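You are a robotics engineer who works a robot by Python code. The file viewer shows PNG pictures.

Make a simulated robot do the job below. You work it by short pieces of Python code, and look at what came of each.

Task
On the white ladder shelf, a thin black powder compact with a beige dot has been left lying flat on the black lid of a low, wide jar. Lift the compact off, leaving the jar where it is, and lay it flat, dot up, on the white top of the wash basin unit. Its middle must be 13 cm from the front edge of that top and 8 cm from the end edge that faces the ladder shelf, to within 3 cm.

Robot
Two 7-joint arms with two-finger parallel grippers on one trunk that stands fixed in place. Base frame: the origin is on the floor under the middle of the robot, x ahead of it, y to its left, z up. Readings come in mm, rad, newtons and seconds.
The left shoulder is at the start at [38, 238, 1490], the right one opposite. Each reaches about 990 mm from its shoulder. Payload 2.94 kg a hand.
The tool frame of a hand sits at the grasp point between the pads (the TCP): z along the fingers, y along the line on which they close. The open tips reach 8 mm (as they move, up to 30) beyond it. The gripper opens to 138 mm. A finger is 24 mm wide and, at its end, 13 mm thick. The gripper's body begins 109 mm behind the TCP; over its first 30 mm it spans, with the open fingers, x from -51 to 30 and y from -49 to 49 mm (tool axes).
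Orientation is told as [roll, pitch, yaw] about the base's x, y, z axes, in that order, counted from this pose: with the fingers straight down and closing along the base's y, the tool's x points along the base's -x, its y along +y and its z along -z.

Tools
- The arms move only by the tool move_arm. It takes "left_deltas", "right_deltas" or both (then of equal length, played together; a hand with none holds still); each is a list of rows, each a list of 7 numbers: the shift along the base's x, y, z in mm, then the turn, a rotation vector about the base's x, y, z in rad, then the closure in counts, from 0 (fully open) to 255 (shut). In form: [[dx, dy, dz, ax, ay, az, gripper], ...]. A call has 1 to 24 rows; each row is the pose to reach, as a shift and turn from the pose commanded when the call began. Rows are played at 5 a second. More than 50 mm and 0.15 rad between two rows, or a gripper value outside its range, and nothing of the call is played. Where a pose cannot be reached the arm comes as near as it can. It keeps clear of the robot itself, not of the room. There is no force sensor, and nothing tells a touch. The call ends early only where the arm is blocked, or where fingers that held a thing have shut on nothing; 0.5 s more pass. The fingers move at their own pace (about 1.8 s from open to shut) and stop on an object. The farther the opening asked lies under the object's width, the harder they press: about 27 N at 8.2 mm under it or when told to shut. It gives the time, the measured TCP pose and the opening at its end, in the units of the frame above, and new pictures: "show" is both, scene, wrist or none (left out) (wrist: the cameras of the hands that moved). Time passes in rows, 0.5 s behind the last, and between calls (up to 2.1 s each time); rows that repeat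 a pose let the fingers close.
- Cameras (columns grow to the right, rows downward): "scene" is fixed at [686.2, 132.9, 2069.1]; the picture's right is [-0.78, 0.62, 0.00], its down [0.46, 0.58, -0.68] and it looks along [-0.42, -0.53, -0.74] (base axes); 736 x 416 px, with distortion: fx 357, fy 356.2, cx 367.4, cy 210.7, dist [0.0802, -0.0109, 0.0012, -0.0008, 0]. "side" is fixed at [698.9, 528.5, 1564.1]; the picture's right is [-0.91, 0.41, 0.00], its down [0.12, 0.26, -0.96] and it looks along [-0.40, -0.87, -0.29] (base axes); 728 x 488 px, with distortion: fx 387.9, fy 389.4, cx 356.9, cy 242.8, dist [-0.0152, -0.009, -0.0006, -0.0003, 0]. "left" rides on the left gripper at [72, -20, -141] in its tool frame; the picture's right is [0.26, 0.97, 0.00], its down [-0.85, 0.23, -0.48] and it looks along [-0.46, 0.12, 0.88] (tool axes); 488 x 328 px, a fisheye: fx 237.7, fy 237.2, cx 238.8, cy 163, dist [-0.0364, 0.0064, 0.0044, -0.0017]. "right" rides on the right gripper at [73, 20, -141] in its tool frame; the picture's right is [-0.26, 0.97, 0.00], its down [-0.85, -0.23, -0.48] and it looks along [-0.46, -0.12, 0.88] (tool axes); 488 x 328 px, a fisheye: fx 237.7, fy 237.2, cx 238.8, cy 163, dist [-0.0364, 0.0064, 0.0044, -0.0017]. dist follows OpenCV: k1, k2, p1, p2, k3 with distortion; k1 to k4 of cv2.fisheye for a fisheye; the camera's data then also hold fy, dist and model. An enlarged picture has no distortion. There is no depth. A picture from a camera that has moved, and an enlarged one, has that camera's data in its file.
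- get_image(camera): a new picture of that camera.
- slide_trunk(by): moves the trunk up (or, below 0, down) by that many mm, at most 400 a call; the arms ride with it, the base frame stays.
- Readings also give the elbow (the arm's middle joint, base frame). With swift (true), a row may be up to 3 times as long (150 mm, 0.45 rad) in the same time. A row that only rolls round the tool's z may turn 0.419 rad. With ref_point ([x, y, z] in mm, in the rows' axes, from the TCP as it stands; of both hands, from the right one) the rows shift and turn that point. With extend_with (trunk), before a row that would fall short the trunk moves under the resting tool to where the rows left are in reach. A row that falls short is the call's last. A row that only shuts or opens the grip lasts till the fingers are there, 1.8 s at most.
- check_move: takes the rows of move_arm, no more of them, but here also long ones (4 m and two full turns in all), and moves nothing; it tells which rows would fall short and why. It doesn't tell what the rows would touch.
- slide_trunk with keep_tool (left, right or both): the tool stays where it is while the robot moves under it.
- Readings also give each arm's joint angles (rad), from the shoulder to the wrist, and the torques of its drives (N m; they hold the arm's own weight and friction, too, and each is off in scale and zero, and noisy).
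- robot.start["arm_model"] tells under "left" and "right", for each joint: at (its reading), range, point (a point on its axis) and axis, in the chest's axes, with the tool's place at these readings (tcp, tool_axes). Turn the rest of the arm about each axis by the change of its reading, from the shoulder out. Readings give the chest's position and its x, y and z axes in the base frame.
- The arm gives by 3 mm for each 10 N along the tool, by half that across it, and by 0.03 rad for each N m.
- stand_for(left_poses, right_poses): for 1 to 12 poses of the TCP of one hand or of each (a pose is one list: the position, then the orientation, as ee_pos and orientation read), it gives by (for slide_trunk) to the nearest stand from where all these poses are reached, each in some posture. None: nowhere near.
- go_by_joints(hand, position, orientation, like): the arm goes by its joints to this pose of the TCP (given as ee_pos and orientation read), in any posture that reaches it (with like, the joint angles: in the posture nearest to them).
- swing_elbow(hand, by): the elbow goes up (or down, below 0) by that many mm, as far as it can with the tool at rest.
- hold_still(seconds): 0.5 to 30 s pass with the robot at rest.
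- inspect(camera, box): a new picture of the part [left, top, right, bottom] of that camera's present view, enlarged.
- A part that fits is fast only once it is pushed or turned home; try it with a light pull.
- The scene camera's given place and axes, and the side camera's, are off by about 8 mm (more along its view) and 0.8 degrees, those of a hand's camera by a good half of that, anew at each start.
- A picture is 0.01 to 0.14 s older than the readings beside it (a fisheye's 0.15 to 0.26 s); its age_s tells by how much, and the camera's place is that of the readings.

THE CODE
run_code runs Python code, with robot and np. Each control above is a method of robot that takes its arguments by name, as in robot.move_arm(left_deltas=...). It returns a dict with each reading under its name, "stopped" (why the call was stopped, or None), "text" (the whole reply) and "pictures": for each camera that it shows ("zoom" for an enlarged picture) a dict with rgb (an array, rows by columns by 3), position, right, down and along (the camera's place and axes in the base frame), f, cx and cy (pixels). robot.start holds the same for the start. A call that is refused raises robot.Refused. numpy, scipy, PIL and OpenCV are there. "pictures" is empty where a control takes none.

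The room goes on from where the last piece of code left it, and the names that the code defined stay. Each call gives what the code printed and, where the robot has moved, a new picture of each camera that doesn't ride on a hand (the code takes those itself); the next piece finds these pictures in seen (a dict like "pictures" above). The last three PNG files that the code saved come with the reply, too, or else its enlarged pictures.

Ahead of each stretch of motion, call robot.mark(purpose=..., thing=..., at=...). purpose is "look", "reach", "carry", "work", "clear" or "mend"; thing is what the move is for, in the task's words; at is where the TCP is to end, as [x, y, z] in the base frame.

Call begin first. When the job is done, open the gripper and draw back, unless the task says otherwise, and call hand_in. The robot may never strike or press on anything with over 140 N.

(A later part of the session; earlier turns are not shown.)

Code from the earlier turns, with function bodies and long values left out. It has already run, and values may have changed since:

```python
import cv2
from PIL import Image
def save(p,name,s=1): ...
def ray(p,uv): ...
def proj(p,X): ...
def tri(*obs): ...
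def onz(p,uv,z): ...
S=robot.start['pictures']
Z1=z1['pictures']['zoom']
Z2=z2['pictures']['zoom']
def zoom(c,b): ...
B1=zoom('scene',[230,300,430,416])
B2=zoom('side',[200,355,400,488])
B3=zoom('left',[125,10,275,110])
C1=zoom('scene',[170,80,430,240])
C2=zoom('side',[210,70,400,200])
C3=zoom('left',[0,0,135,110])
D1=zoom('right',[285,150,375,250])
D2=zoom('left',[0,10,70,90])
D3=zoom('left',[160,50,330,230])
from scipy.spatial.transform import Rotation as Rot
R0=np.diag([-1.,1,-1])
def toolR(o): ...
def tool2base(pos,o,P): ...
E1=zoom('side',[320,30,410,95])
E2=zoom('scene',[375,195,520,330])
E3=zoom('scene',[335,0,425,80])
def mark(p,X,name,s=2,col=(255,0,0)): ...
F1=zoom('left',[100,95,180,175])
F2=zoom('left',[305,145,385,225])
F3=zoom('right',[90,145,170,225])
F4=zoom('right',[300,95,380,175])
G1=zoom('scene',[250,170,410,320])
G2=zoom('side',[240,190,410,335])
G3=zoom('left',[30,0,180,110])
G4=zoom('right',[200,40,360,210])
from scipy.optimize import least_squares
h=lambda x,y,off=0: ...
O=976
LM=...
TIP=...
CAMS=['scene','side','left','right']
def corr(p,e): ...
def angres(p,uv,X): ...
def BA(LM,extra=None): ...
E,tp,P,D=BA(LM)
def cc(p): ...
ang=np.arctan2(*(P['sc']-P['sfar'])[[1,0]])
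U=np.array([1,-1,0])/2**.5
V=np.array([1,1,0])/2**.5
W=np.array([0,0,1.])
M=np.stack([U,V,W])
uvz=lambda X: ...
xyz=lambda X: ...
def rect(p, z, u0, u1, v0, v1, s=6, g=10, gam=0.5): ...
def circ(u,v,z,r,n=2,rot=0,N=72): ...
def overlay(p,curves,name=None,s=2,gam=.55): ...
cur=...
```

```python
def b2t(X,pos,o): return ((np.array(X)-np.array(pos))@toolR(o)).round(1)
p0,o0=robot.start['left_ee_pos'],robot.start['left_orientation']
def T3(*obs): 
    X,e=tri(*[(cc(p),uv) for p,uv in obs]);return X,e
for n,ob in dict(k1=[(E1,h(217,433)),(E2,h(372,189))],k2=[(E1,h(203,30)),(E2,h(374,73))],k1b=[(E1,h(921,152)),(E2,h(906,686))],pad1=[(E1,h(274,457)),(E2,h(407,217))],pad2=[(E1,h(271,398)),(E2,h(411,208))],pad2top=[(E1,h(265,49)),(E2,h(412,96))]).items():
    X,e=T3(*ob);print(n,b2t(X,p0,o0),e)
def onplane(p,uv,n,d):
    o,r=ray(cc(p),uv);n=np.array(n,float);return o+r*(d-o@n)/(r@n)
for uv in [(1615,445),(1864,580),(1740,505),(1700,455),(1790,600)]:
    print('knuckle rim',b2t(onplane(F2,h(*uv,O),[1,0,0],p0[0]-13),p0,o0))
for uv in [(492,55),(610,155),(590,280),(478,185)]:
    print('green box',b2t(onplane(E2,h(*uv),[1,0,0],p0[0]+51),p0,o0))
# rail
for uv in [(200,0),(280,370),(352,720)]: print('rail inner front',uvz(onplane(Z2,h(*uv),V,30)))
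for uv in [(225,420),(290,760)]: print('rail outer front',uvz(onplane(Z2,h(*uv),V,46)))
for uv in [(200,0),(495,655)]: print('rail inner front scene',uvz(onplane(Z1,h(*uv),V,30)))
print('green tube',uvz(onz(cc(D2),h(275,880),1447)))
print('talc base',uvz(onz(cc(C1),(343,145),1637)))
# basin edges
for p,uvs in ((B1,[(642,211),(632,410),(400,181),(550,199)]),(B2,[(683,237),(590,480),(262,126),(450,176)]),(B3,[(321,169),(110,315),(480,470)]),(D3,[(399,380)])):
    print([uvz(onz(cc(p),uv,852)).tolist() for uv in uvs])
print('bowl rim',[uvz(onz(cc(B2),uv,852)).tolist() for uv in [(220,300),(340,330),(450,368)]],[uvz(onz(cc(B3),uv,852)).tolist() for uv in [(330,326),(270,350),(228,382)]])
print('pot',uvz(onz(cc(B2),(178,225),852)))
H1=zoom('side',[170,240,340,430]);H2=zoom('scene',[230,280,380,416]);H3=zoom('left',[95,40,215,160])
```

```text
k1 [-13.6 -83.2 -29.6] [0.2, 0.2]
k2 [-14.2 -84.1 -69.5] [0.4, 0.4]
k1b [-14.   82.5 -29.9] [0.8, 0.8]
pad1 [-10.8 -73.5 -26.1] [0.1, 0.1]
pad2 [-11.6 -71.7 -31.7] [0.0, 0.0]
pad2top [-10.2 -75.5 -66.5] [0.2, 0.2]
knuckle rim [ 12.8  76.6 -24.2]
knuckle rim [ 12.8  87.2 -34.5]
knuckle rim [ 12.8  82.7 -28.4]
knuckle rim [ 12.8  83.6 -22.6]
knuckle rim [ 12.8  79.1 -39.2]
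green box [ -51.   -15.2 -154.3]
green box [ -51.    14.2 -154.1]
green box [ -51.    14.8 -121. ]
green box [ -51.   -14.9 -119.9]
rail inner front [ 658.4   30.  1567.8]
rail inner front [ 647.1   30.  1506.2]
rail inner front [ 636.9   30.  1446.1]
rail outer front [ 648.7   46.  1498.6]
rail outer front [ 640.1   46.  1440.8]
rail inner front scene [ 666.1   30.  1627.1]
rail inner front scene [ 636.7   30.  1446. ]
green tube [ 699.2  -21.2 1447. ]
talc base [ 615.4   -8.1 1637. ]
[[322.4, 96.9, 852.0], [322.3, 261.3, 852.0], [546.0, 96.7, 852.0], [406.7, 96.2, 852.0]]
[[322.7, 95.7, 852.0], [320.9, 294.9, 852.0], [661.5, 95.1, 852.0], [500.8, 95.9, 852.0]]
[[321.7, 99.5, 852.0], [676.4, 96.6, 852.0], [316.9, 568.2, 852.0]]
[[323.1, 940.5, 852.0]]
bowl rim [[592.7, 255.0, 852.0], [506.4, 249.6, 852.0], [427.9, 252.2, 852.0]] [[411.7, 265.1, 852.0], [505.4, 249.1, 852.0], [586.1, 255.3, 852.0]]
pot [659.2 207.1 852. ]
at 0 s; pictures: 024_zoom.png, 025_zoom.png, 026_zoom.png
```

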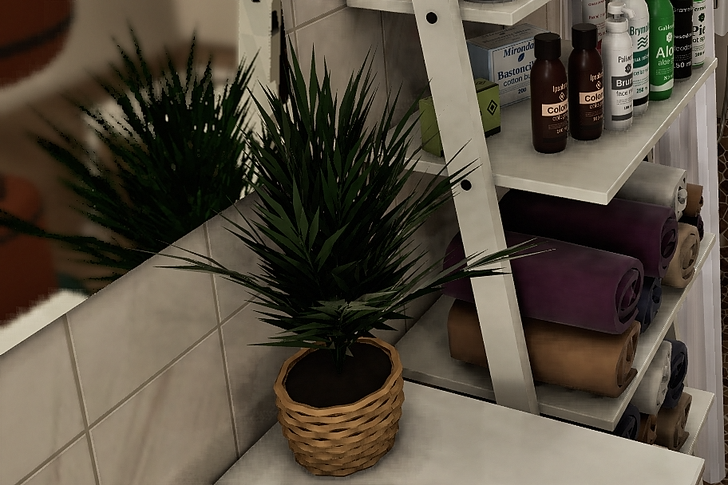

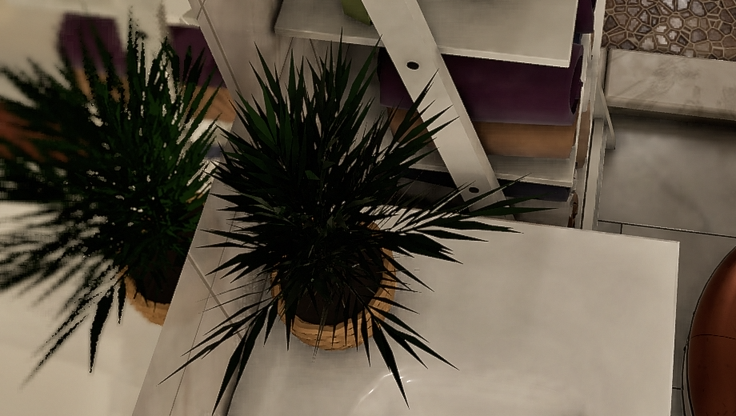

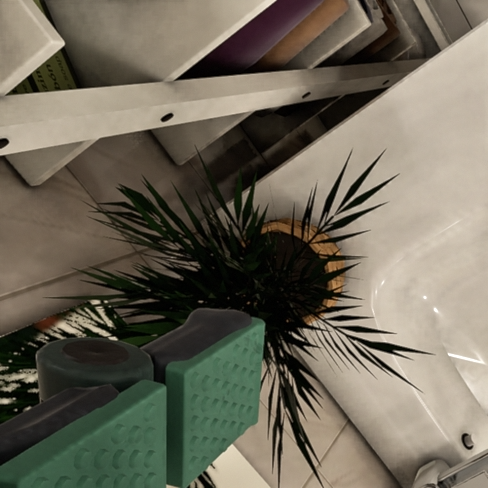

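```python
for ob in ([(H2,(556,208)),(H1,(555,250)),(H3,(398,175))],[(H2,(458,369)),(H3,(431,353))],[(H2,(522,232)),(H3,(386,202))],[(H2,(459,118)),(H1,(483,163))]):
    X,e=T3(*ob);print('leaf',X,uvz(X),e)
def Rg(phi,th):
    phi,th=np.radians([phi,th]);d=np.cos(phi)*U-np.sin(phi)*V
    z=d*np.cos(th)-W*np.sin(th);x=d*np.sin(th)+W*np.cos(th)
    return np.stack([x,np.cross(z,x),z],1),d
def rpy(R): return Rot.from_matrix(R@R0).as_euler('xyz')
def fingerpts(op,tz):
    pts=[]
    for s in(1,-1):
        for x in(-12,0,12):
            for z in np.arange(0,80,3): pts.append([x,s*(op/2+(13 if z<30 else 18)),tz-z])
        for x in(-14,14):
            for zc in(37.5,77.5):
                for a in np.linspace(-1.6,1.6,9): pts.append([x,s*(op/2+14+9.5*np.cos(a)),tz-zc+9.5*np.sin(a)])
    return np.array(pts)
Cc=xyz([599.8,-26,1483])
for phi in(20,30,35,40,43,47):
    R,d=Rg(phi,22);a=np.radians(phi-2);w=72*(np.cos(a)**1.5+np.sin(a)**1.5)**(2/3)
    tcp=Cc+8*d+2.5*W-R@[-12,0,26]
    F=(tcp+fingerpts(w+15,23)@R.T)@M.T
    cb=(np.hypot(F[:,0]-571,F[:,1]+107)-18.5).min();cl=(np.hypot(F[:,0]-624,F[:,1]+100)-10.5).min()
    ur=637+(F[:,2]-1446)*.167;cr=np.hypot(np.maximum(ur-F[:,0],0),np.maximum(np.maximum(30-F[:,1],F[:,1]-47),0)).min()
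    print(phi,round(w,1),tcp.round(1),'bottle %.1f lipstick %.1f rail %.1f'%(cb,cl,cr))
cmd=dict(p=np.array(p0,float),R=toolR(o0),g=0)
def rows(poses): return [list(map(float,np.r_[p-cmd['p'],Rot.from_matrix(R@cmd['R'].T).as_rotvec(),g])) for p,R,g in poses]
R,d=Rg(40,22);tcp=Cc+8*d+2.5*W-R@[-12,0,26];Tg=xyz([452,176.5,852]);pl=Tg+tcp-Cc
print(Tg,pl)
print(robot.check_move(left_deltas=rows([(tcp-110*d+10*W,R,78),(tcp,R,78),(tcp-200*d+10*W,R,78),(pl+100*W,R,78),(pl,R,78)]))['text'])
print(robot.stand_for(left_poses=[list(np.r_[tcp,rpy(R)]),list(np.r_[pl,rpy(R)])])['text'])
print(robot.stand_for(left_poses=[list(np.r_[pl,rpy(R)])])['text'])
```

```text
Traceback (most recent call last):
  File "code13", line 3, in <module>
    X,e=T3(*ob);print('leaf',X,uvz(X),e)
        ~~^^^^^
  File "code12", line 5, in T3
    X,e=tri(*[(cc(p),uv) for p,uv in obs]);return X,e
               ~~^^^
  File "code10", line 2, in cc
    def cc(p): return corr(p,E[p['cam']])
                               ~^^^^^^^
KeyError: 'cam'
at 0 s; pictures: none, as the robot has not moved
```

```python
def zoom(c,b):
    p=robot.inspect(camera=c,box=[int(round(a)) for a in b])['pictures']['zoom'];p['cam']=c;return p
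H1['cam'],H2['cam'],H3['cam']='side','scene','left'
for ob in ([(H2,(556,208)),(H1,(555,250)),(H3,(398,175))],[(H2,(458,369)),(H3,(431,353))],[(H2,(522,232)),(H3,(386,202))],[(H2,(459,118)),(H1,(483,163))]):
    X,e=T3(*ob);print('leaf',X,uvz(X),e)
def Rg(phi,th):
    phi,th=np.radians([phi,th]);d=np.cos(phi)*U-np.sin(phi)*V
    z=d*np.cos(th)-W*np.sin(th);x=d*np.sin(th)+W*np.cos(th)
    return np.stack([x,np.cross(z,x),z],1),d
def rpy(R): return Rot.from_matrix(R@R0).as_euler('xyz')
def fingerpts(op,tz):
    pts=[]
    for s in(1,-1):
        for x in(-12,0,12):
            for z in np.arange(0,80,3): pts.append([x,s*(op/2+(13 if z<30 else 18)),tz-z])
        for x in(-14,14):
            for zc in(37.5,77.5):
                for a in np.linspace(-1.6,1.6,9): pts.append([x,s*(op/2+14+9.5*np.cos(a)),tz-zc+9.5*np.sin(a)])
    return np.array(pts)
Cc=xyz([599.8,-26,1483])
for phi in(20,30,35,40,43,47):
    R,d=Rg(phi,22);a=np.radians(phi-2);w=72*(np.cos(a)**1.5+np.sin(a)**1.5)**(2/3)
    tcp=Cc+8*d+2.5*W-R@[-12,0,26]
    F=(tcp+fingerpts(w+15,23)@R.T)@M.T
    cb=(np.hypot(F[:,0]-571,F[:,1]+107)-18.5).min();cl=(np.hypot(F[:,0]-624,F[:,1]+100)-10.5).min()
    ur=637+(F[:,2]-1446)*.167;cr=np.hypot(np.maximum(ur-F[:,0],0),np.maximum(np.maximum(30-F[:,1],F[:,1]-47),0)).min()
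    print(phi,round(w,1),tcp.round(1),'bottle %.1f lipstick %.1f rail %.1f'%(cb,cl,cr))
cmd=dict(p=np.array(p0,float),R=toolR(o0),g=0)
def rows(poses): return [list(map(float,np.r_[p-cmd['p'],Rot.from_matrix(R@cmd['R'].T).as_rotvec(),g])) for p,R,g in poses]
R,d=Rg(40,22);tcp=Cc+8*d+2.5*W-R@[-12,0,26];Tg=xyz([452,176.5,852]);pl=Tg+tcp-Cc
print(Tg,pl)
fl=lambda a:[float(x) for x in a]
print(robot.check_move(left_deltas=rows([(tcp-110*d+10*W,R,78),(tcp,R,78),(tcp-200*d+10*W,R,78),(pl+100*W,R,78),(pl,R,78)]))['text'])
print(robot.stand_for(left_poses=[fl(np.r_[tcp,rpy(R)]),fl(np.r_[pl,rpy(R)])])['text'])
print(robot.stand_for(left_poses=[fl(np.r_[pl,rpy(R)])])['text'])
```

```text
leaf [ 443.4 -181.4 1111.5] [ 441.8  185.3 1111.5] [1.8, 4.7, 3.6]
leaf [ 585.6 -122.4 1140.4] [ 500.6  327.5 1140.4] [0.8, 0.8]
leaf [ 474.6 -192.4 1089.7] [ 471.6  199.5 1089.7] [0.5, 0.5]
leaf [ 471.  -284.  1152.8] [ 533.9  132.2 1152.8] [1.1, 1.1]
20 76.7 [ 400.8 -432.  1506.4] bottle 5.6 lipstick 23.4 rail 15.3
30 79.1 [ 402.7 -431.3 1506.4] bottle 6.0 lipstick 34.0 rail 11.5
35 79.9 [ 403.7 -431.1 1506.4] bottle 5.5 lipstick 39.5 rail 10.7
40 80.5 [ 404.7 -430.9 1506.4] bottle 6.8 lipstick 45.0 rail 10.8
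43 80.7 [ 405.3 -430.9 1506.4] bottle 8.4 lipstick 48.3 rail 10.6
47 80.8 [ 406.1 -430.9 1506.4] bottle 11.2 lipstick 52.5 rail 9.0
[ 444.4166 -194.8079  852.    ] [ 443.4046 -183.2406  875.366 ]
every row is in reach
by: -100.0
by: -200.0
at 0 s; pictures: scene, side
```

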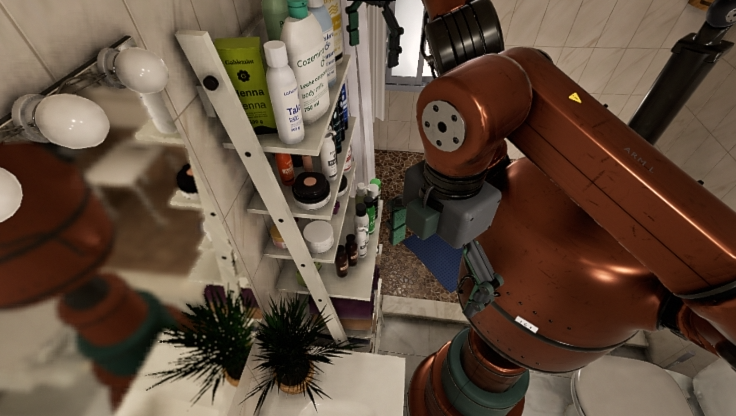

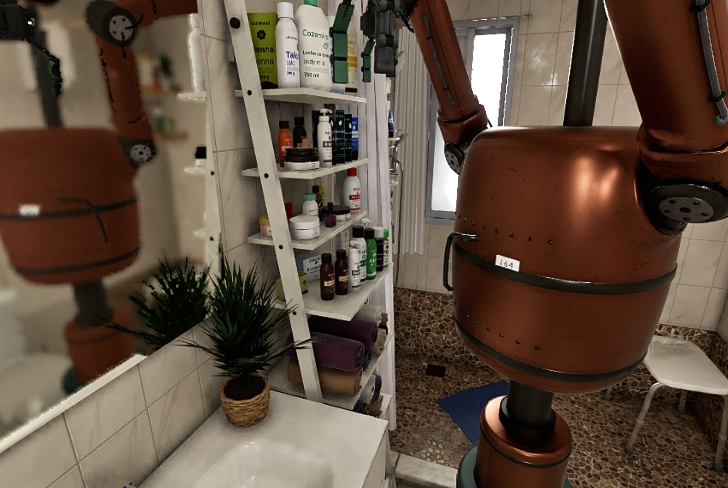

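```python
def ease(n):
    t=np.arange(1,n+1)/n;return .5*t+.5*(3*t**2-2*t**3)
def slerp(Ra,Rb,s): return Rot.from_rotvec(s*Rot.from_matrix(Rb@Ra.T).as_rotvec()).as_matrix()@Ra
def go(poses,**k):
    global last
    last=robot.move_arm(left_deltas=rows(poses),**k)
    cmd['p'],cmd['R'],cmd['g']=poses[-1]
    print(last['text']);print('stopped',last['stopped'],'aim',np.round(cmd['p'],1),rpy(cmd['R']).round(3))
    for c,p in last['pictures'].items(): p['cam']=c
    return last
R,d=Rg(45.5,22);tcp=Cc+8*d+2.5*W-R@[-12,0,26]
pre=tcp-90*d+10*W
poses=[]
for s in ease(18):
    p=cmd['p']+(pre-cmd['p'])*np.array([1-(1-s)**1.5,s,1-(1-s)**1.5])
    poses.append((p,slerp(cmd['R'],R,s),round(78*min(1,s*1.3))))
ck=robot.check_move(left_deltas=rows(poses));print(ck['text'])
if 'every row is in reach' in ck['text']:
    robot.mark(purpose='reach',thing='powder compact',at=fl(tcp))
    r1=go(poses,show='wrist');save(r1['pictures']['left'],'l.png',2)
```

```text
every row is in reach
clock: 5.1
left_ee_pos: [403.5, -341.9, 1516.2]
left_orientation: [0.0, 1.182, 1.563]
left_grip_width: 95.9
left_joint angles: [2.311, 0.531, -1.637, 1.869, 2.569, 0.003, 2.855]
left_joint torques: [15.75, 12.83, 10.04, -11.16, -0.98, 1.07, 0.0]
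left_elbow: [315.9, 215.2, 1745.1]
right_ee_pos: [131.4, -555.3, 1688.9]
right_orientation: [-0.003, 0.001, -0.001]
right_grip_width: 138.0
right_joint angles: [2.62, 0.469, 1.176, 1.653, 0.412, 1.827, 1.089]
right_joint torques: [8.23, -6.62, -4.95, -7.8, 1.11, -0.05, -0.01]
right_elbow: [204.6, -231.7, 1829.3]
left joints allow a turn about the tool's z of: [6.283, -0.349]
trunk travel left (down, up): [-627.0, 107.0]
chest position: [8.7, 0.6, 1458.3]
chest axes: [[1.0, 0.0, -0.0081], [0.0, 1.0, -0.0003], [0.0081, 0.0003, 1.0]]
stopped None aim [ 406.6 -340.9 1516.4] [0.    1.187 1.562]
at 5 s; pictures: scene, side, l.png
```

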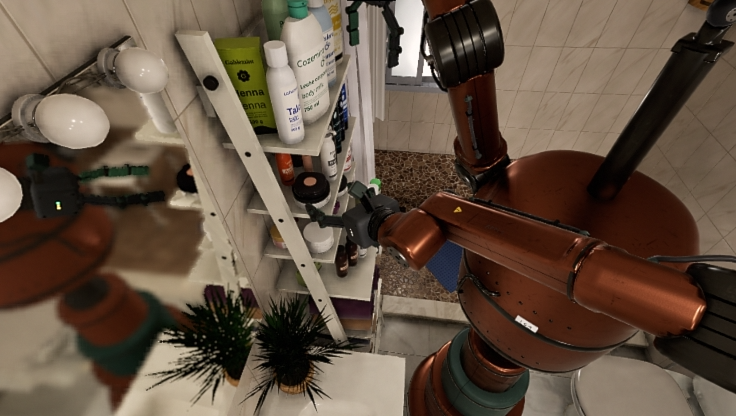

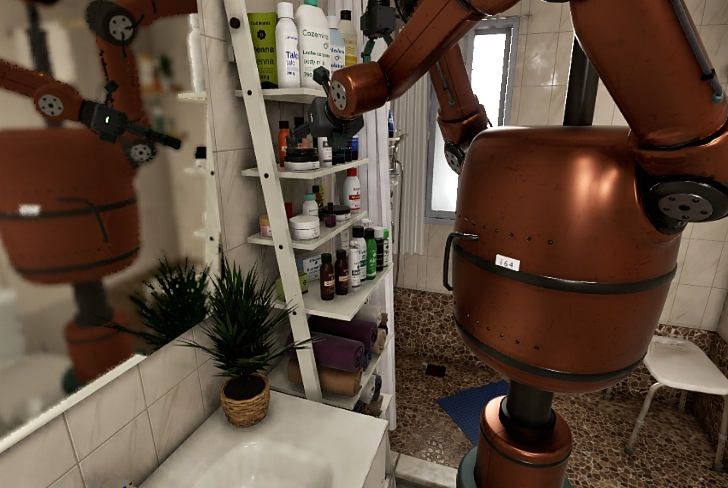

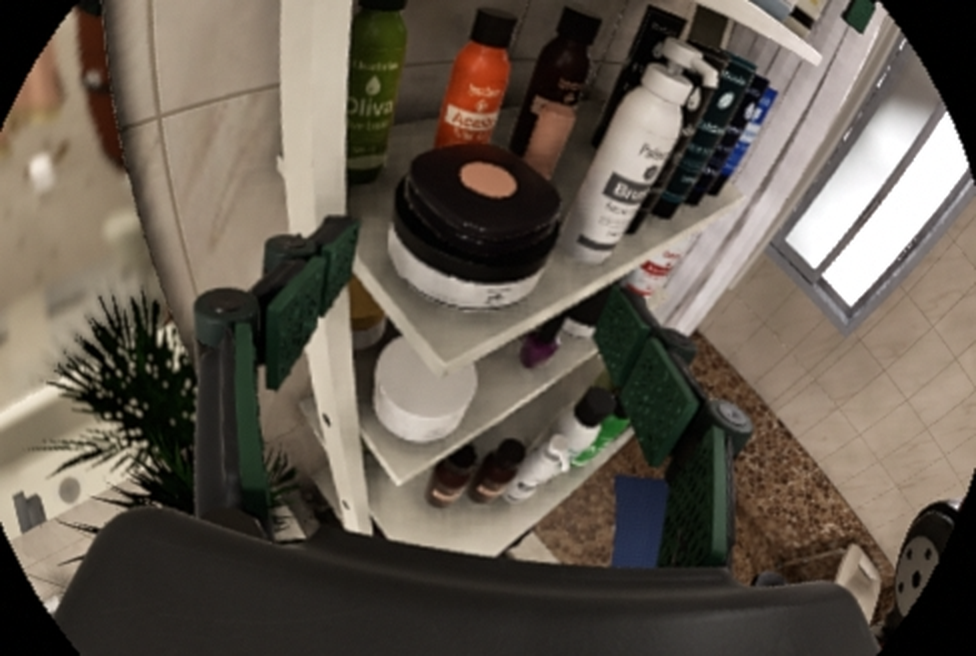

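```python
gi=robot.get_image(camera='left');print(gi['text'],gi.keys());L1=gi['pictures']['left'];L1['cam']='left'
print(L1['position'],r1['pictures']['left']['position'])
J1=zoom('left',[155,35,325,205]);J2=zoom('side',[270,55,380,180]);J3=zoom('scene',[280,160,400,245])
p1,o1=r1['left_ee_pos'],r1['left_orientation']
def tipc(p,o,op,tz): return [tool2base(p,o,[[-12,s*op/2,tz-33],[-12,s*op/2,tz],[12,s*op/2,tz],[12,s*op/2,tz-33]]) for s in(1,-1)]
cur=[circ(599.8,-26,1501,15),circ(599.8,-26,1496,36,3,-.03),circ(600,-26,1483,44),circ(600,-26,1470,45),circ(571,-107,1450,18.5),circ(571,-107,1540,18.5)]+tipc(p1,o1,96,23)
overlay(cc(J1),cur,'j1.png',3);overlay(cc(J2),cur,'j2.png');overlay(cc(J3),cur,'j3.png')
```

```text
taken dict_keys(['stopped', 'text', 'taken', 'pictures'])
[ 426.1 -238.7 1637.1] [ 426.1 -238.7 1637.1]
at 5 s; pictures: j1.png, j2.png, j3.png
```

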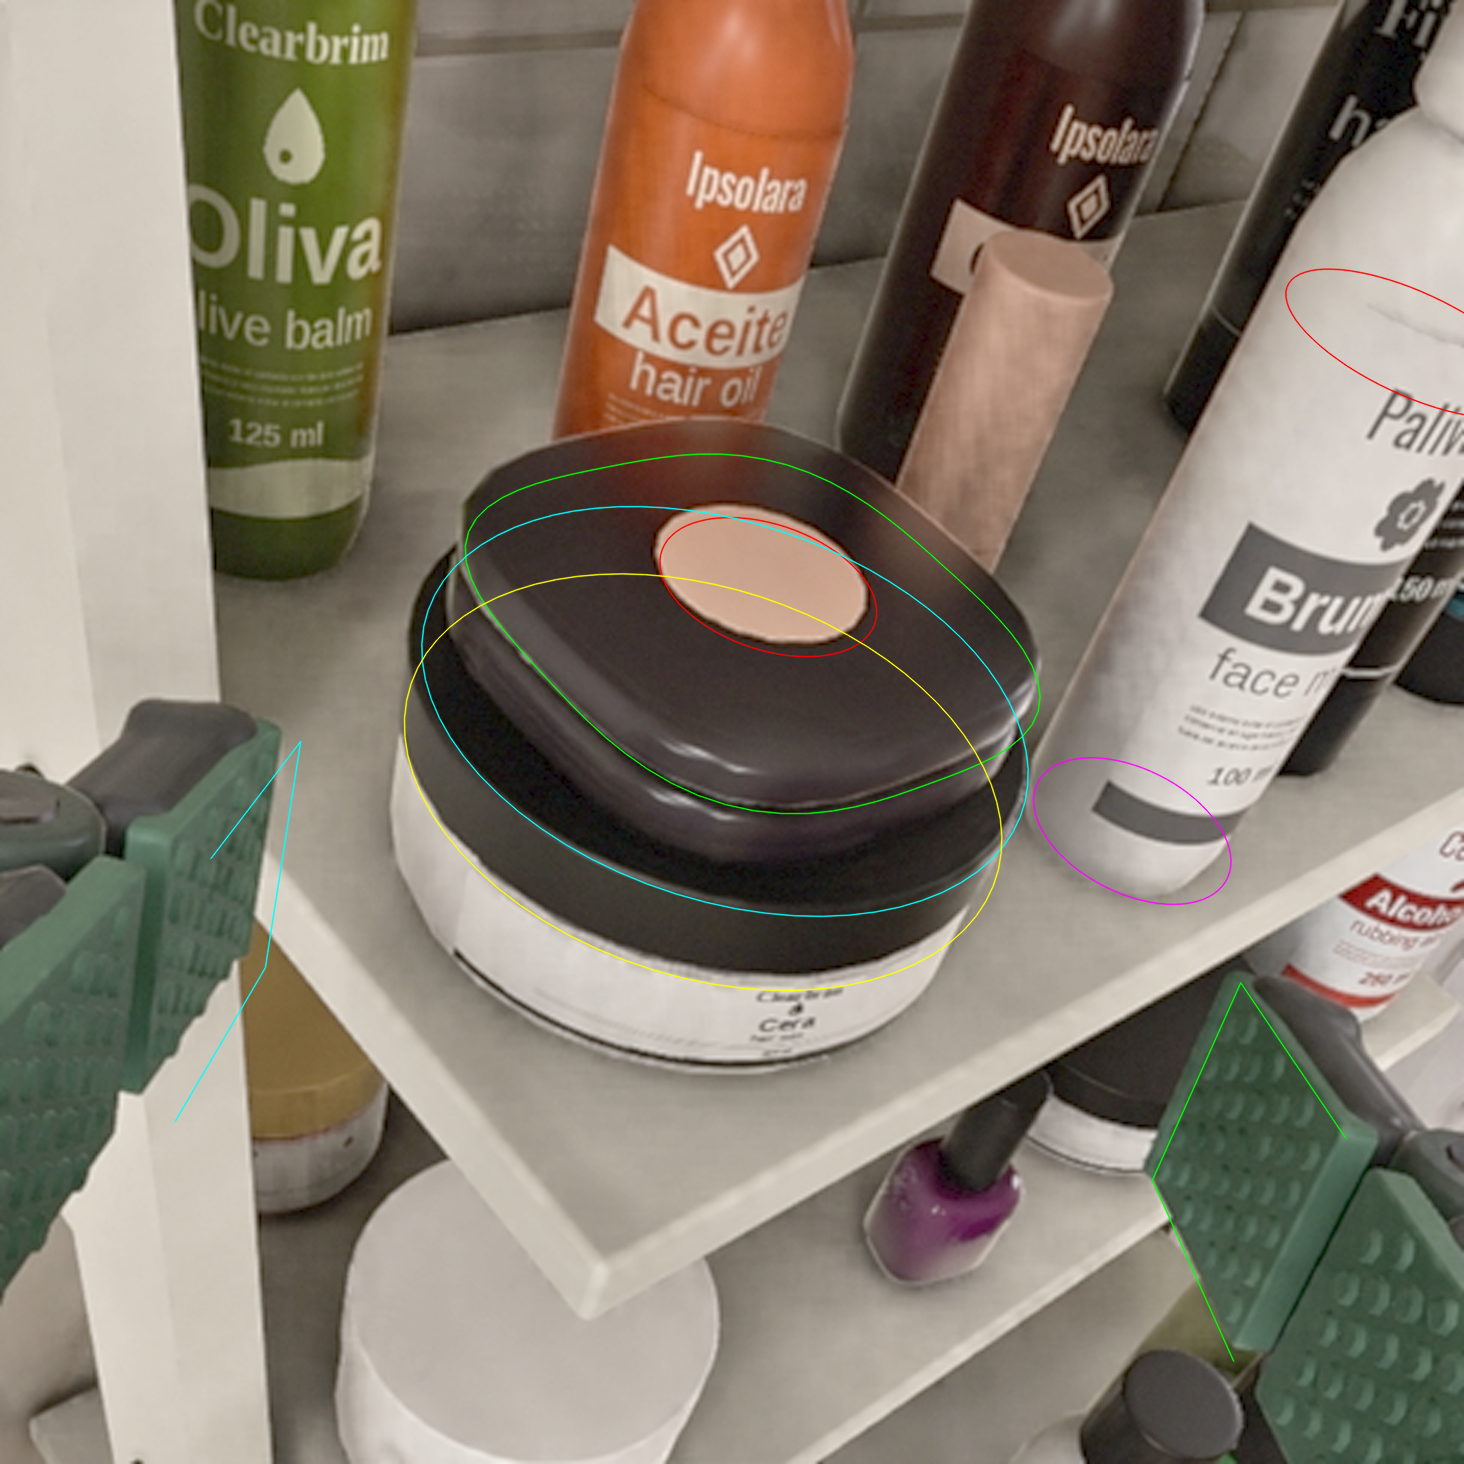

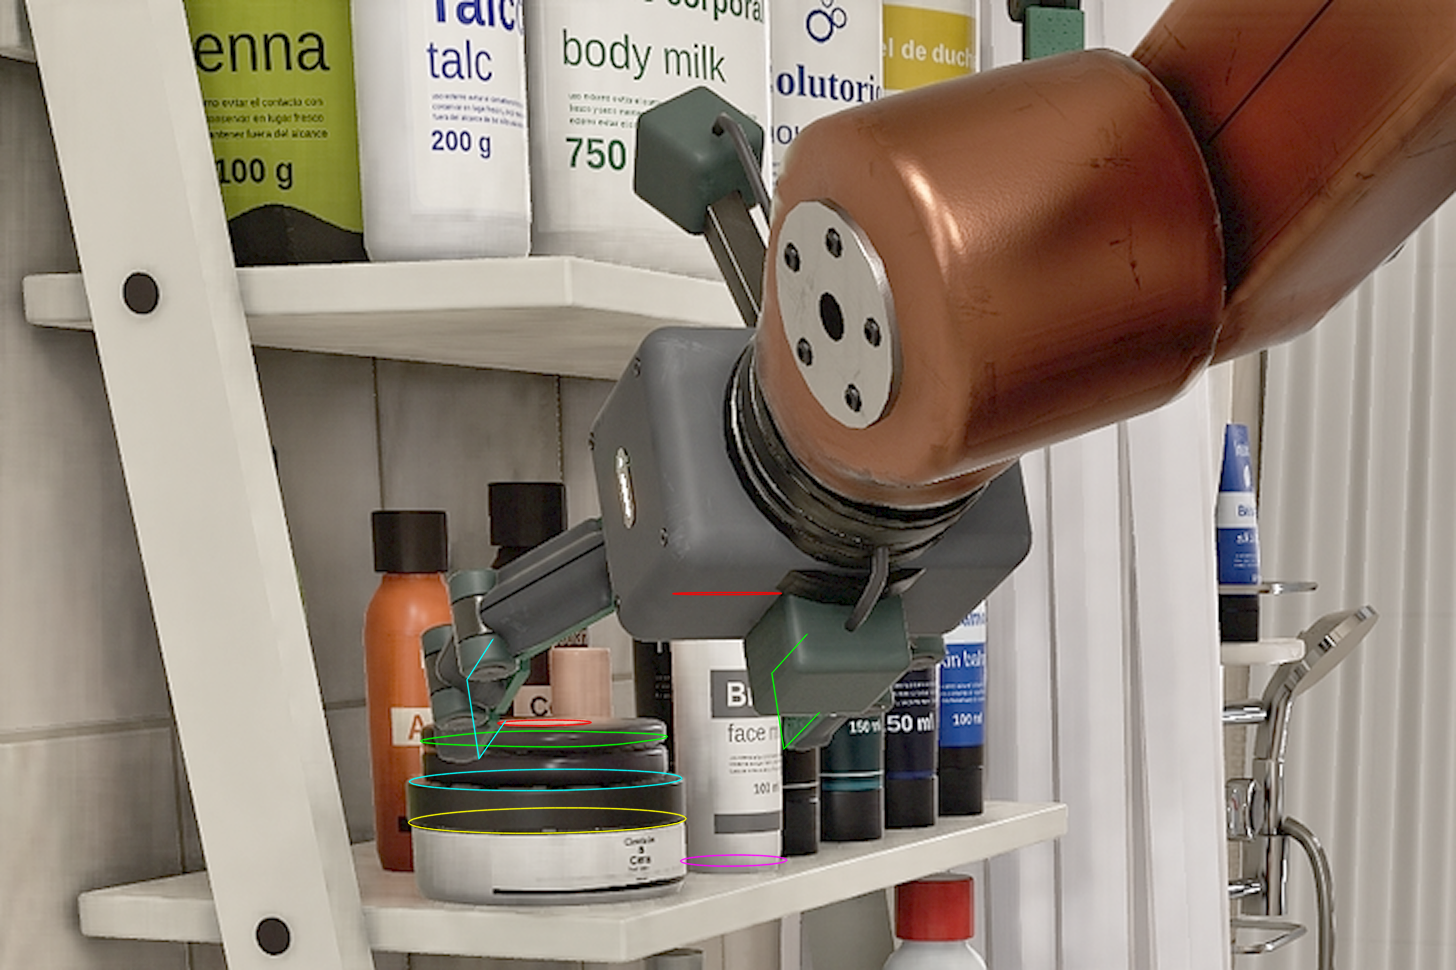

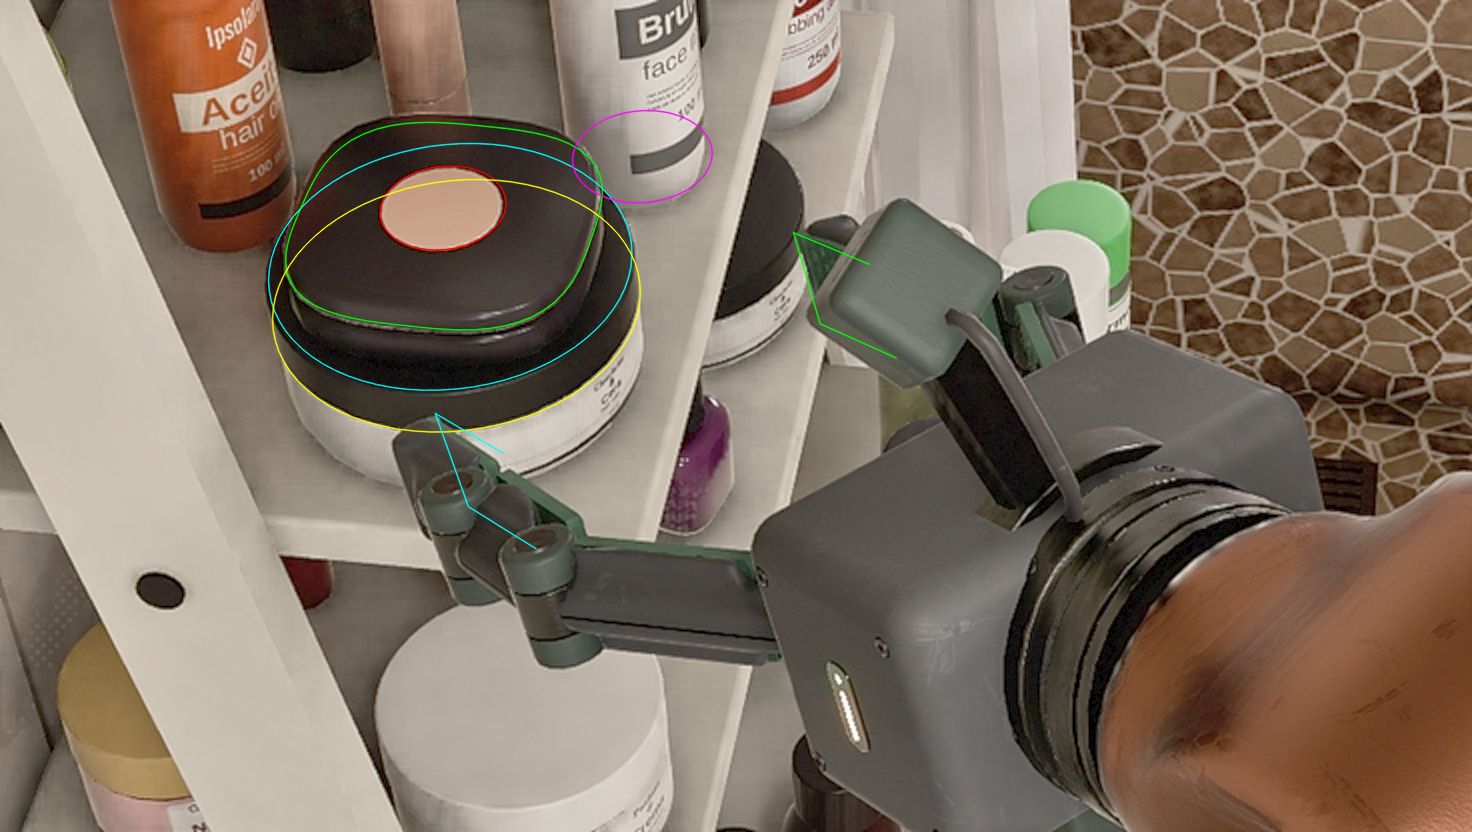

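```python
h3=lambda x,y:((x+.5)/3-.5,(y+.5)/3-.5)
LM['dot'].append((J1,h3(761,574)));LM['sc'].append((J1,h3(597,1268)));LM['scb'].append((J1,h3(588,1322)))
LM['lip']=[(J1,h3(1048,266)),(Z2,h(740,259))]
LM['tipRu']=[(J1,h3(1235,972)),(J3,h(793,235))]
LM['tipRl']=[(J1,h3(1146,1168)),(J2,h(783,747))]
LM['tipLu']=[(J1,h3(280,726)),(J3,h(436,416))]
LM['tipLl']=[(J1,h3(247,952)),(J2,h(479,757))]
LM['camtop']=[(J2,h(702,85)),(J3,h(905,201))]
LM['camtop2']=[(J2,h(638,116)),(J3,h(826,289))]
E,tp,P,D=BA(LM)
print(E)
for n in('dot','sc','lip','basin','uc'): print(n,P[n].round(1),uvz(P[n]),D[n])
for n in('tipRu','tipRl','tipLu','tipLl','camtop','camtop2'): print(n,P[n].round(1),b2t(P[n],p1,o1),D[n])
print({i:D[i] for i in TIP})
cu,cv,cz=uvz(P['dot'])
dn=P['dot']-cc(Z2)['position'];dn[2]=0;dn/=np.linalg.norm(dn)
for n,uv in dict(lidL=(440,484),lidR=(918,479),topL=(470,390),topR=(880,385),seamL=(460,434),seamR=(890,428),L=(455,412),R=(895,408)).items():
    print(n,uvz(onplane(Z2,h(*uv),dn,dn@P['dot'])))
save(np.hstack([rect(cc(J1),cz-3,550,650,-76,24,8),rect(cc(J3),cz-3,550,650,-76,24,8)]),'rect.png')
```

```text
{'scene': array([ 2.2497,  0.6791,  3.8541,  0.0096, -0.0064, -0.0036]), 'side': array([ 0.1975,  2.6871,  0.5136, -0.0053,  0.0038,  0.0037]), 'left': array([-1.8903,  4.5547,  5.1415,  0.0025, -0.0003,  0.0004]), 'right': array([ 6.5806,  0.4896,  2.4187, -0.0026,  0.0018, -0.0043])}
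dot [ 406.7 -443.2 1501.4] [ 601.   -25.8 1501.4] [0.5, 0.6, 1.3, 0.9]
sc [ 408.  -365.1 1446.3] [ 546.7   30.4 1446.3] [2.3, 1.6, 0.7, 1.2]
lip [ 371.7 -514.4 1521.6] [ 626.5 -100.9 1521.6] [0.2, 0.8]
basin [ 298.2 -158.5  852.1] [323.   98.8 852.1] [0.5, 0.7, 1.9, 1.1]
uc [ 413.4 -372.4 1637. ] [ 555.7   29.  1637. ] [0.3, 0.4]
tipRu [ 356.  -366.8 1519.7] [12.8 47.3 22.1] [0.1, 0.4]
tipRl [ 356.2 -357.8 1497.6] [-11.1  47.1  22.1] [0.0, 0.1]
tipLu [ 453.  -365.5 1521.4] [ 13.6 -49.7  19.5] [0.1, 0.3]
tipLl [ 453.3 -358.1 1498. ] [-10.8 -49.9  21.6] [0.2, 1.1]
camtop [ 423.8 -228.3 1665.7] [  95.3  -19.4 -161.9] [0.2, 0.1]
camtop2 [ 442.  -226.2 1657.5] [  86.8  -37.6 -160.9] [0.7, 0.5]
{2: [0.6, 0.9, 0.4], 3: [0.8, 0.7, 0.6], 1: [0.7, 0.7, 0.2], 0: [0.3], 6: [0.3, 0.4, 0.6], 7: [0.6, 0.5, 0.6], 5: [0.5, 0.6, 0.5], 4: [0.8]}
lidL [ 638.6   -5.5 1485.2]
lidR [ 562.5  -46.5 1484.9]
topL [ 633.1   -8.5 1501.7]
topR [ 568.1  -43.5 1501.8]
seamL [ 635.1   -7.5 1494. ]
seamR [ 566.7  -44.2 1494.1]
L [ 635.7   -7.1 1497.9]
R [ 565.8  -44.7 1497.7]
at 5 s; pictures: rect.png
```

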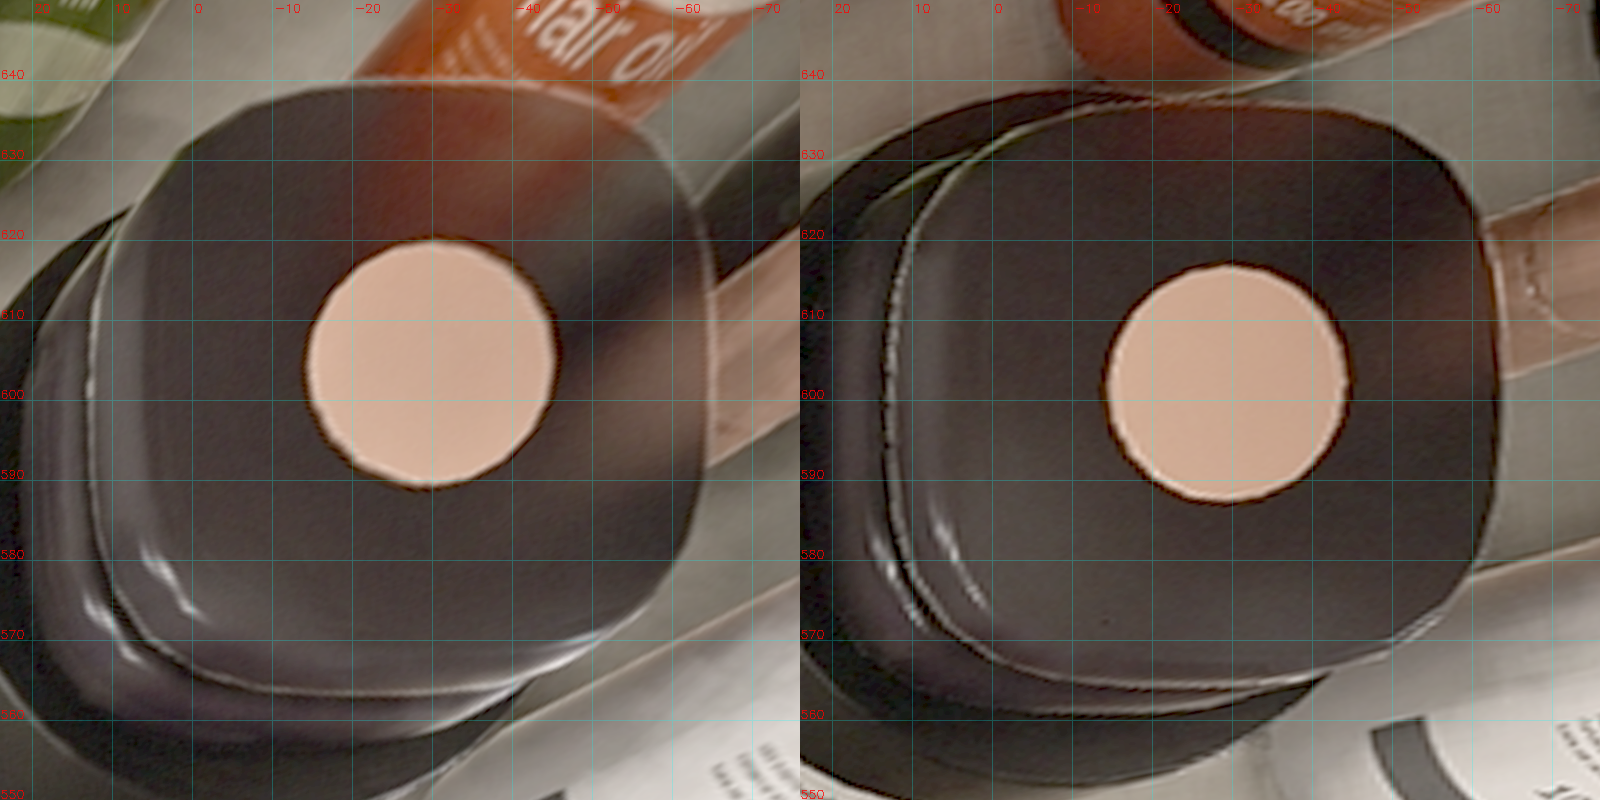

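```python
dl=np.array([1.5,-89.8,-8.8])
poses=[(cmd['p']+dl*s,cmd['R'],78) for s in ease(7)]
ck=robot.check_move(left_deltas=rows(poses));print(ck['text'])
if 'every row is in reach' in ck['text']:
    robot.mark(purpose='reach',thing='powder compact',at=[405.7,-431.7,1507.2])
    r2=go(poses)
    p2,o2=r2['left_ee_pos'],r2['left_orientation']
    K1=zoom('left',[150,70,330,250]);K2=zoom('side',[265,125,345,180]);K3=zoom('scene',[270,150,360,230])
    cur=[circ(601,-25.8,1501.4,15),circ(600.5,-26,1484.8,43.5)]+tipc(p2,o2,96,22)
    overlay(cc(K1),cur,'j1.png',2);overlay(cc(K2),cur,'j2.png');overlay(cc(K3),cur,'j3.png')
```

```text
every row is in reach
clock: 7.0
left_ee_pos: [406.7, -432.5, 1507.5]
left_orientation: [0.002, 1.182, 1.563]
left_grip_width: 95.9
left_joint angles: [2.318, 0.293, -1.614, 1.606, 2.555, -0.031, 2.892]
left_joint torques: [15.84, 16.92, 9.71, -11.57, -1.09, 0.98, 0.12]
left_elbow: [313.8, 133.0, 1723.6]
right_ee_pos: [132.5, -555.6, 1688.4]
right_orientation: [-0.003, 0.001, -0.001]
right_grip_width: 138.0
right_joint angles: [2.62, 0.469, 1.176, 1.653, 0.412, 1.826, 1.089]
right_joint torques: [8.46, -5.9, -4.73, -8.2, 1.11, -0.02, -0.02]
right_elbow: [204.6, -231.7, 1829.3]
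left joints allow a turn about the tool's z of: [6.283, -0.349]
trunk travel left (down, up): [-627.0, 107.0]
chest position: [8.9, 0.4, 1458.3]
chest axes: [[1.0, 0.0, -0.0083], [0.0, 1.0, -0.0002], [0.0083, 0.0002, 1.0]]
stopped None aim [ 408.1 -430.7 1507.6] [0.    1.187 1.562]
at 7 s; pictures: scene, side, j1.png, j2.png, j3.png
```

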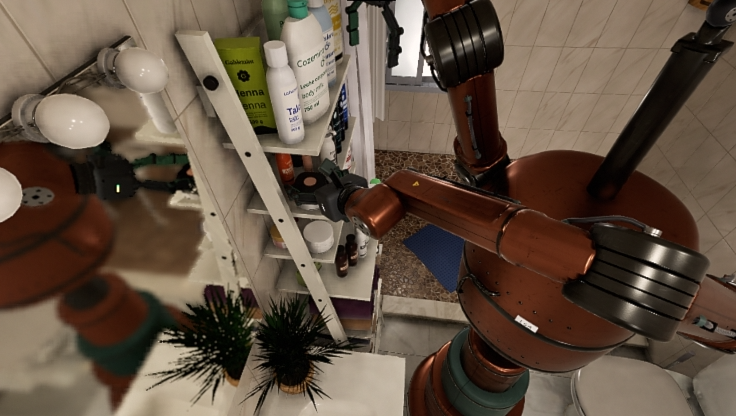

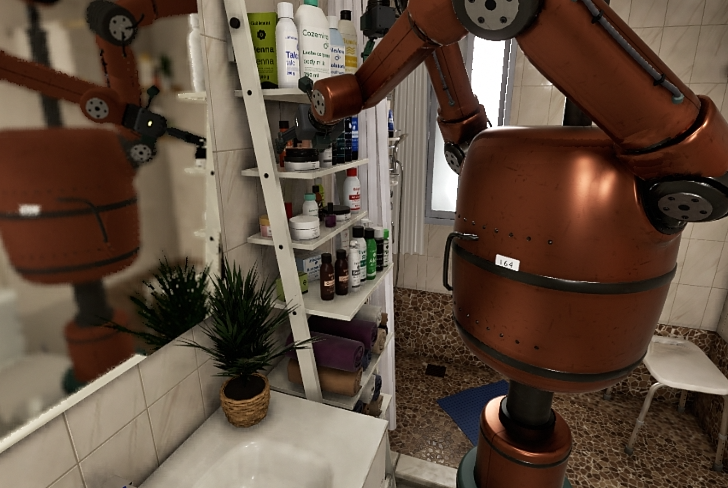

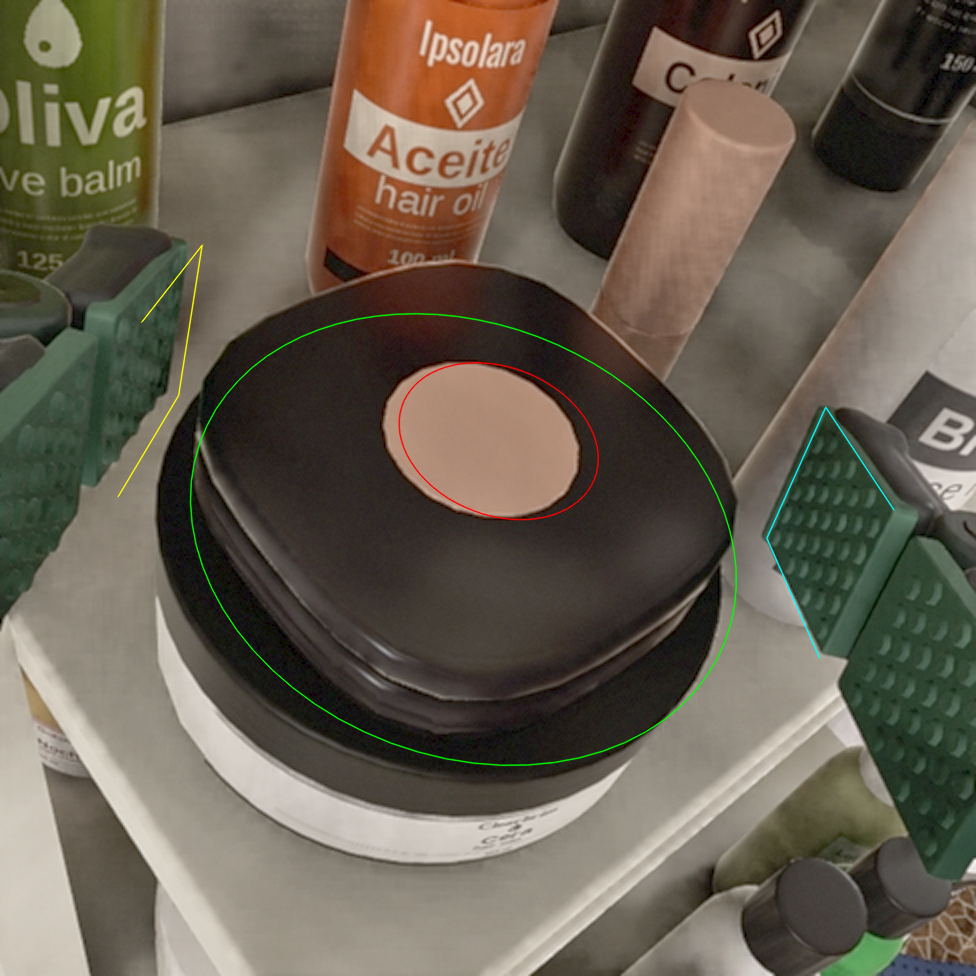

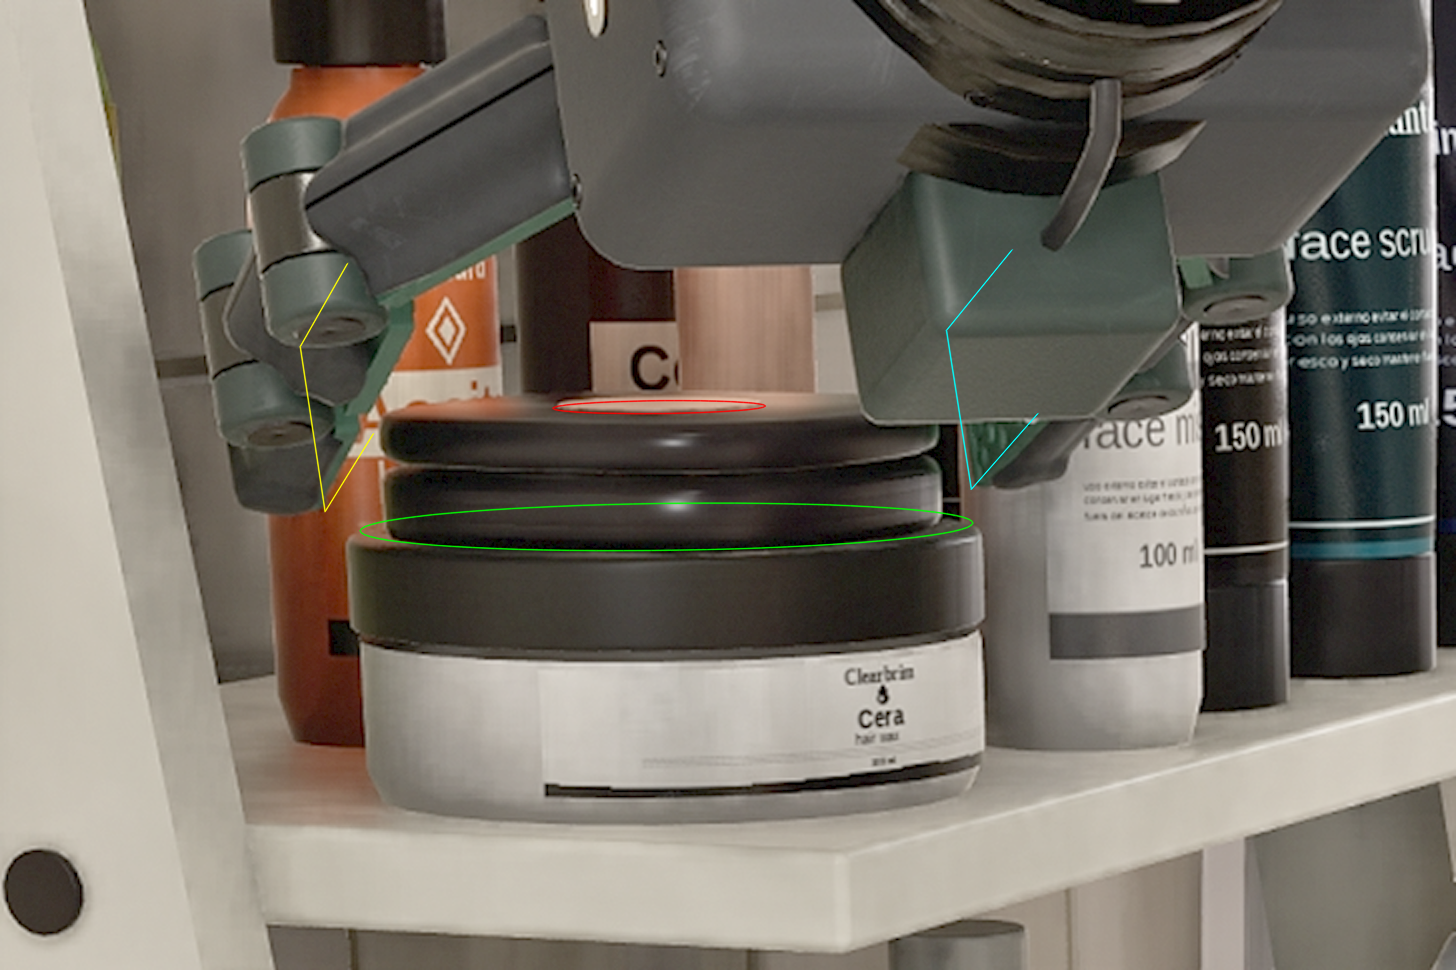

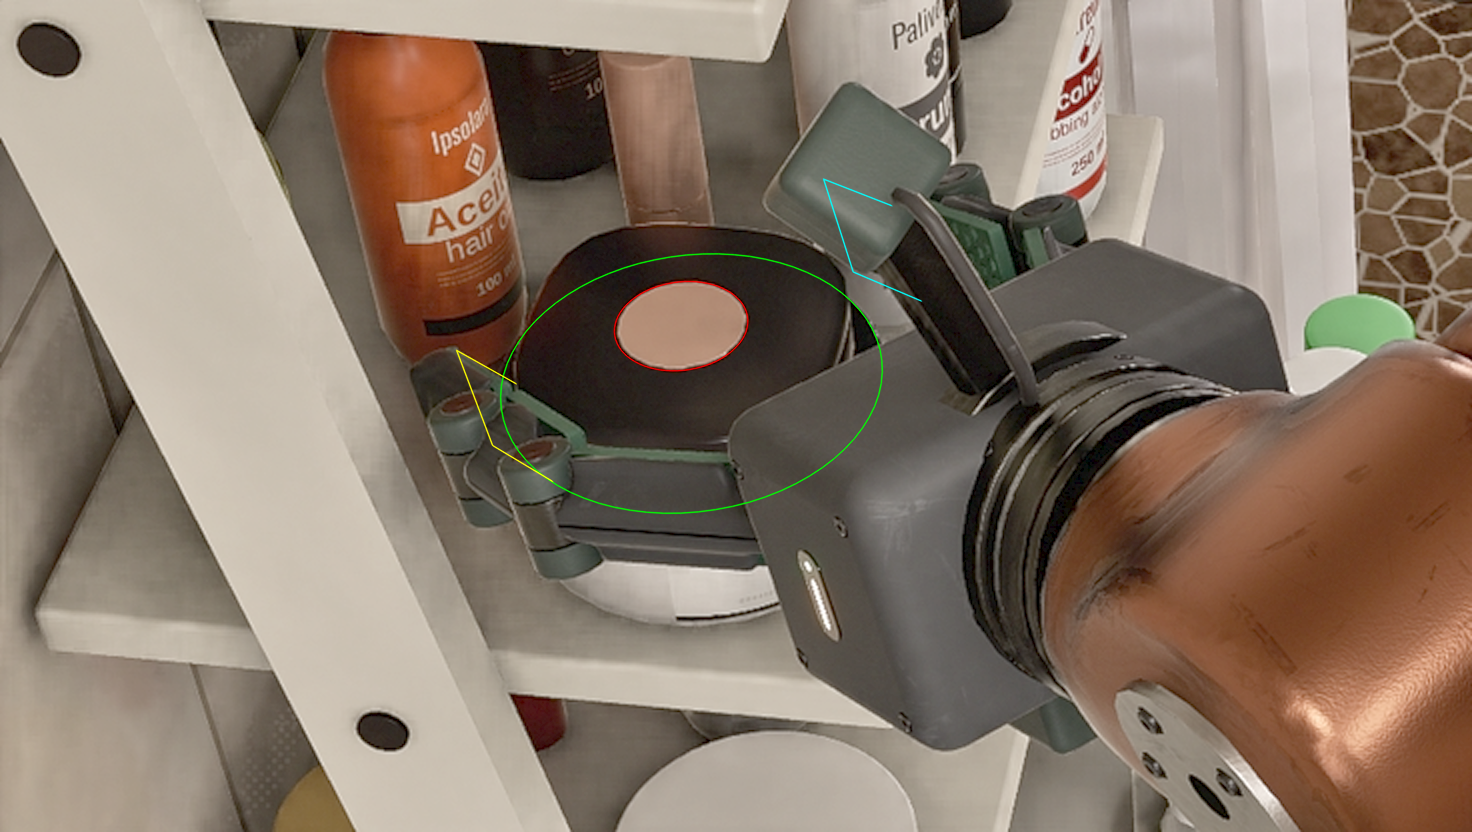

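```python
robot.mark(purpose='reach',thing='powder compact',at=fl(p2))
r3=go([(cmd['p'],cmd['R'],127)])
p3,o3=r3['left_ee_pos'],r3['left_orientation']
K1=zoom('left',[150,70,330,250]);K2=zoom('side',[265,125,345,180]);K3=zoom('scene',[270,150,360,230])
cur=[circ(601,-25.8,1501.4,15),circ(600.5,-26,1484.8,43.5)]
overlay(cc(K1),[],'j1.png',2);overlay(cc(K2),cur,'j2.png');overlay(cc(K3),cur,'j3.png')
```

```text
clock: 7.8
left_ee_pos: [406.5, -432.5, 1507.2]
left_orientation: [0.008, 1.18, 1.566]
left_grip_width: 80.4
left_joint angles: [2.316, 0.293, -1.614, 1.604, 2.555, -0.033, 2.892]
left_joint torques: [15.11, 16.44, 10.16, -11.71, -1.21, 0.89, 0.03]
left_elbow: [313.8, 133.0, 1723.6]
right_ee_pos: [132.6, -555.6, 1688.4]
right_orientation: [-0.003, 0.001, -0.001]
right_grip_width: 138.0
right_joint angles: [2.62, 0.469, 1.176, 1.653, 0.412, 1.827, 1.089]
right_joint torques: [8.3, -6.4, -4.94, -7.84, 1.14, -0.05, -0.02]
right_elbow: [204.6, -231.7, 1829.3]
left joints allow a turn about the tool's z of: [6.283, -0.349]
trunk travel left (down, up): [-627.0, 107.0]
chest position: [9.0, 0.5, 1458.3]
chest axes: [[1.0, 0.0, -0.0083], [0.0, 1.0, -0.0002], [0.0083, 0.0002, 1.0]]
stopped None aim [ 408.1 -430.7 1507.6] [0.    1.187 1.562]
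at 8 s; pictures: scene, side, j1.png, j2.png, j3.png
```

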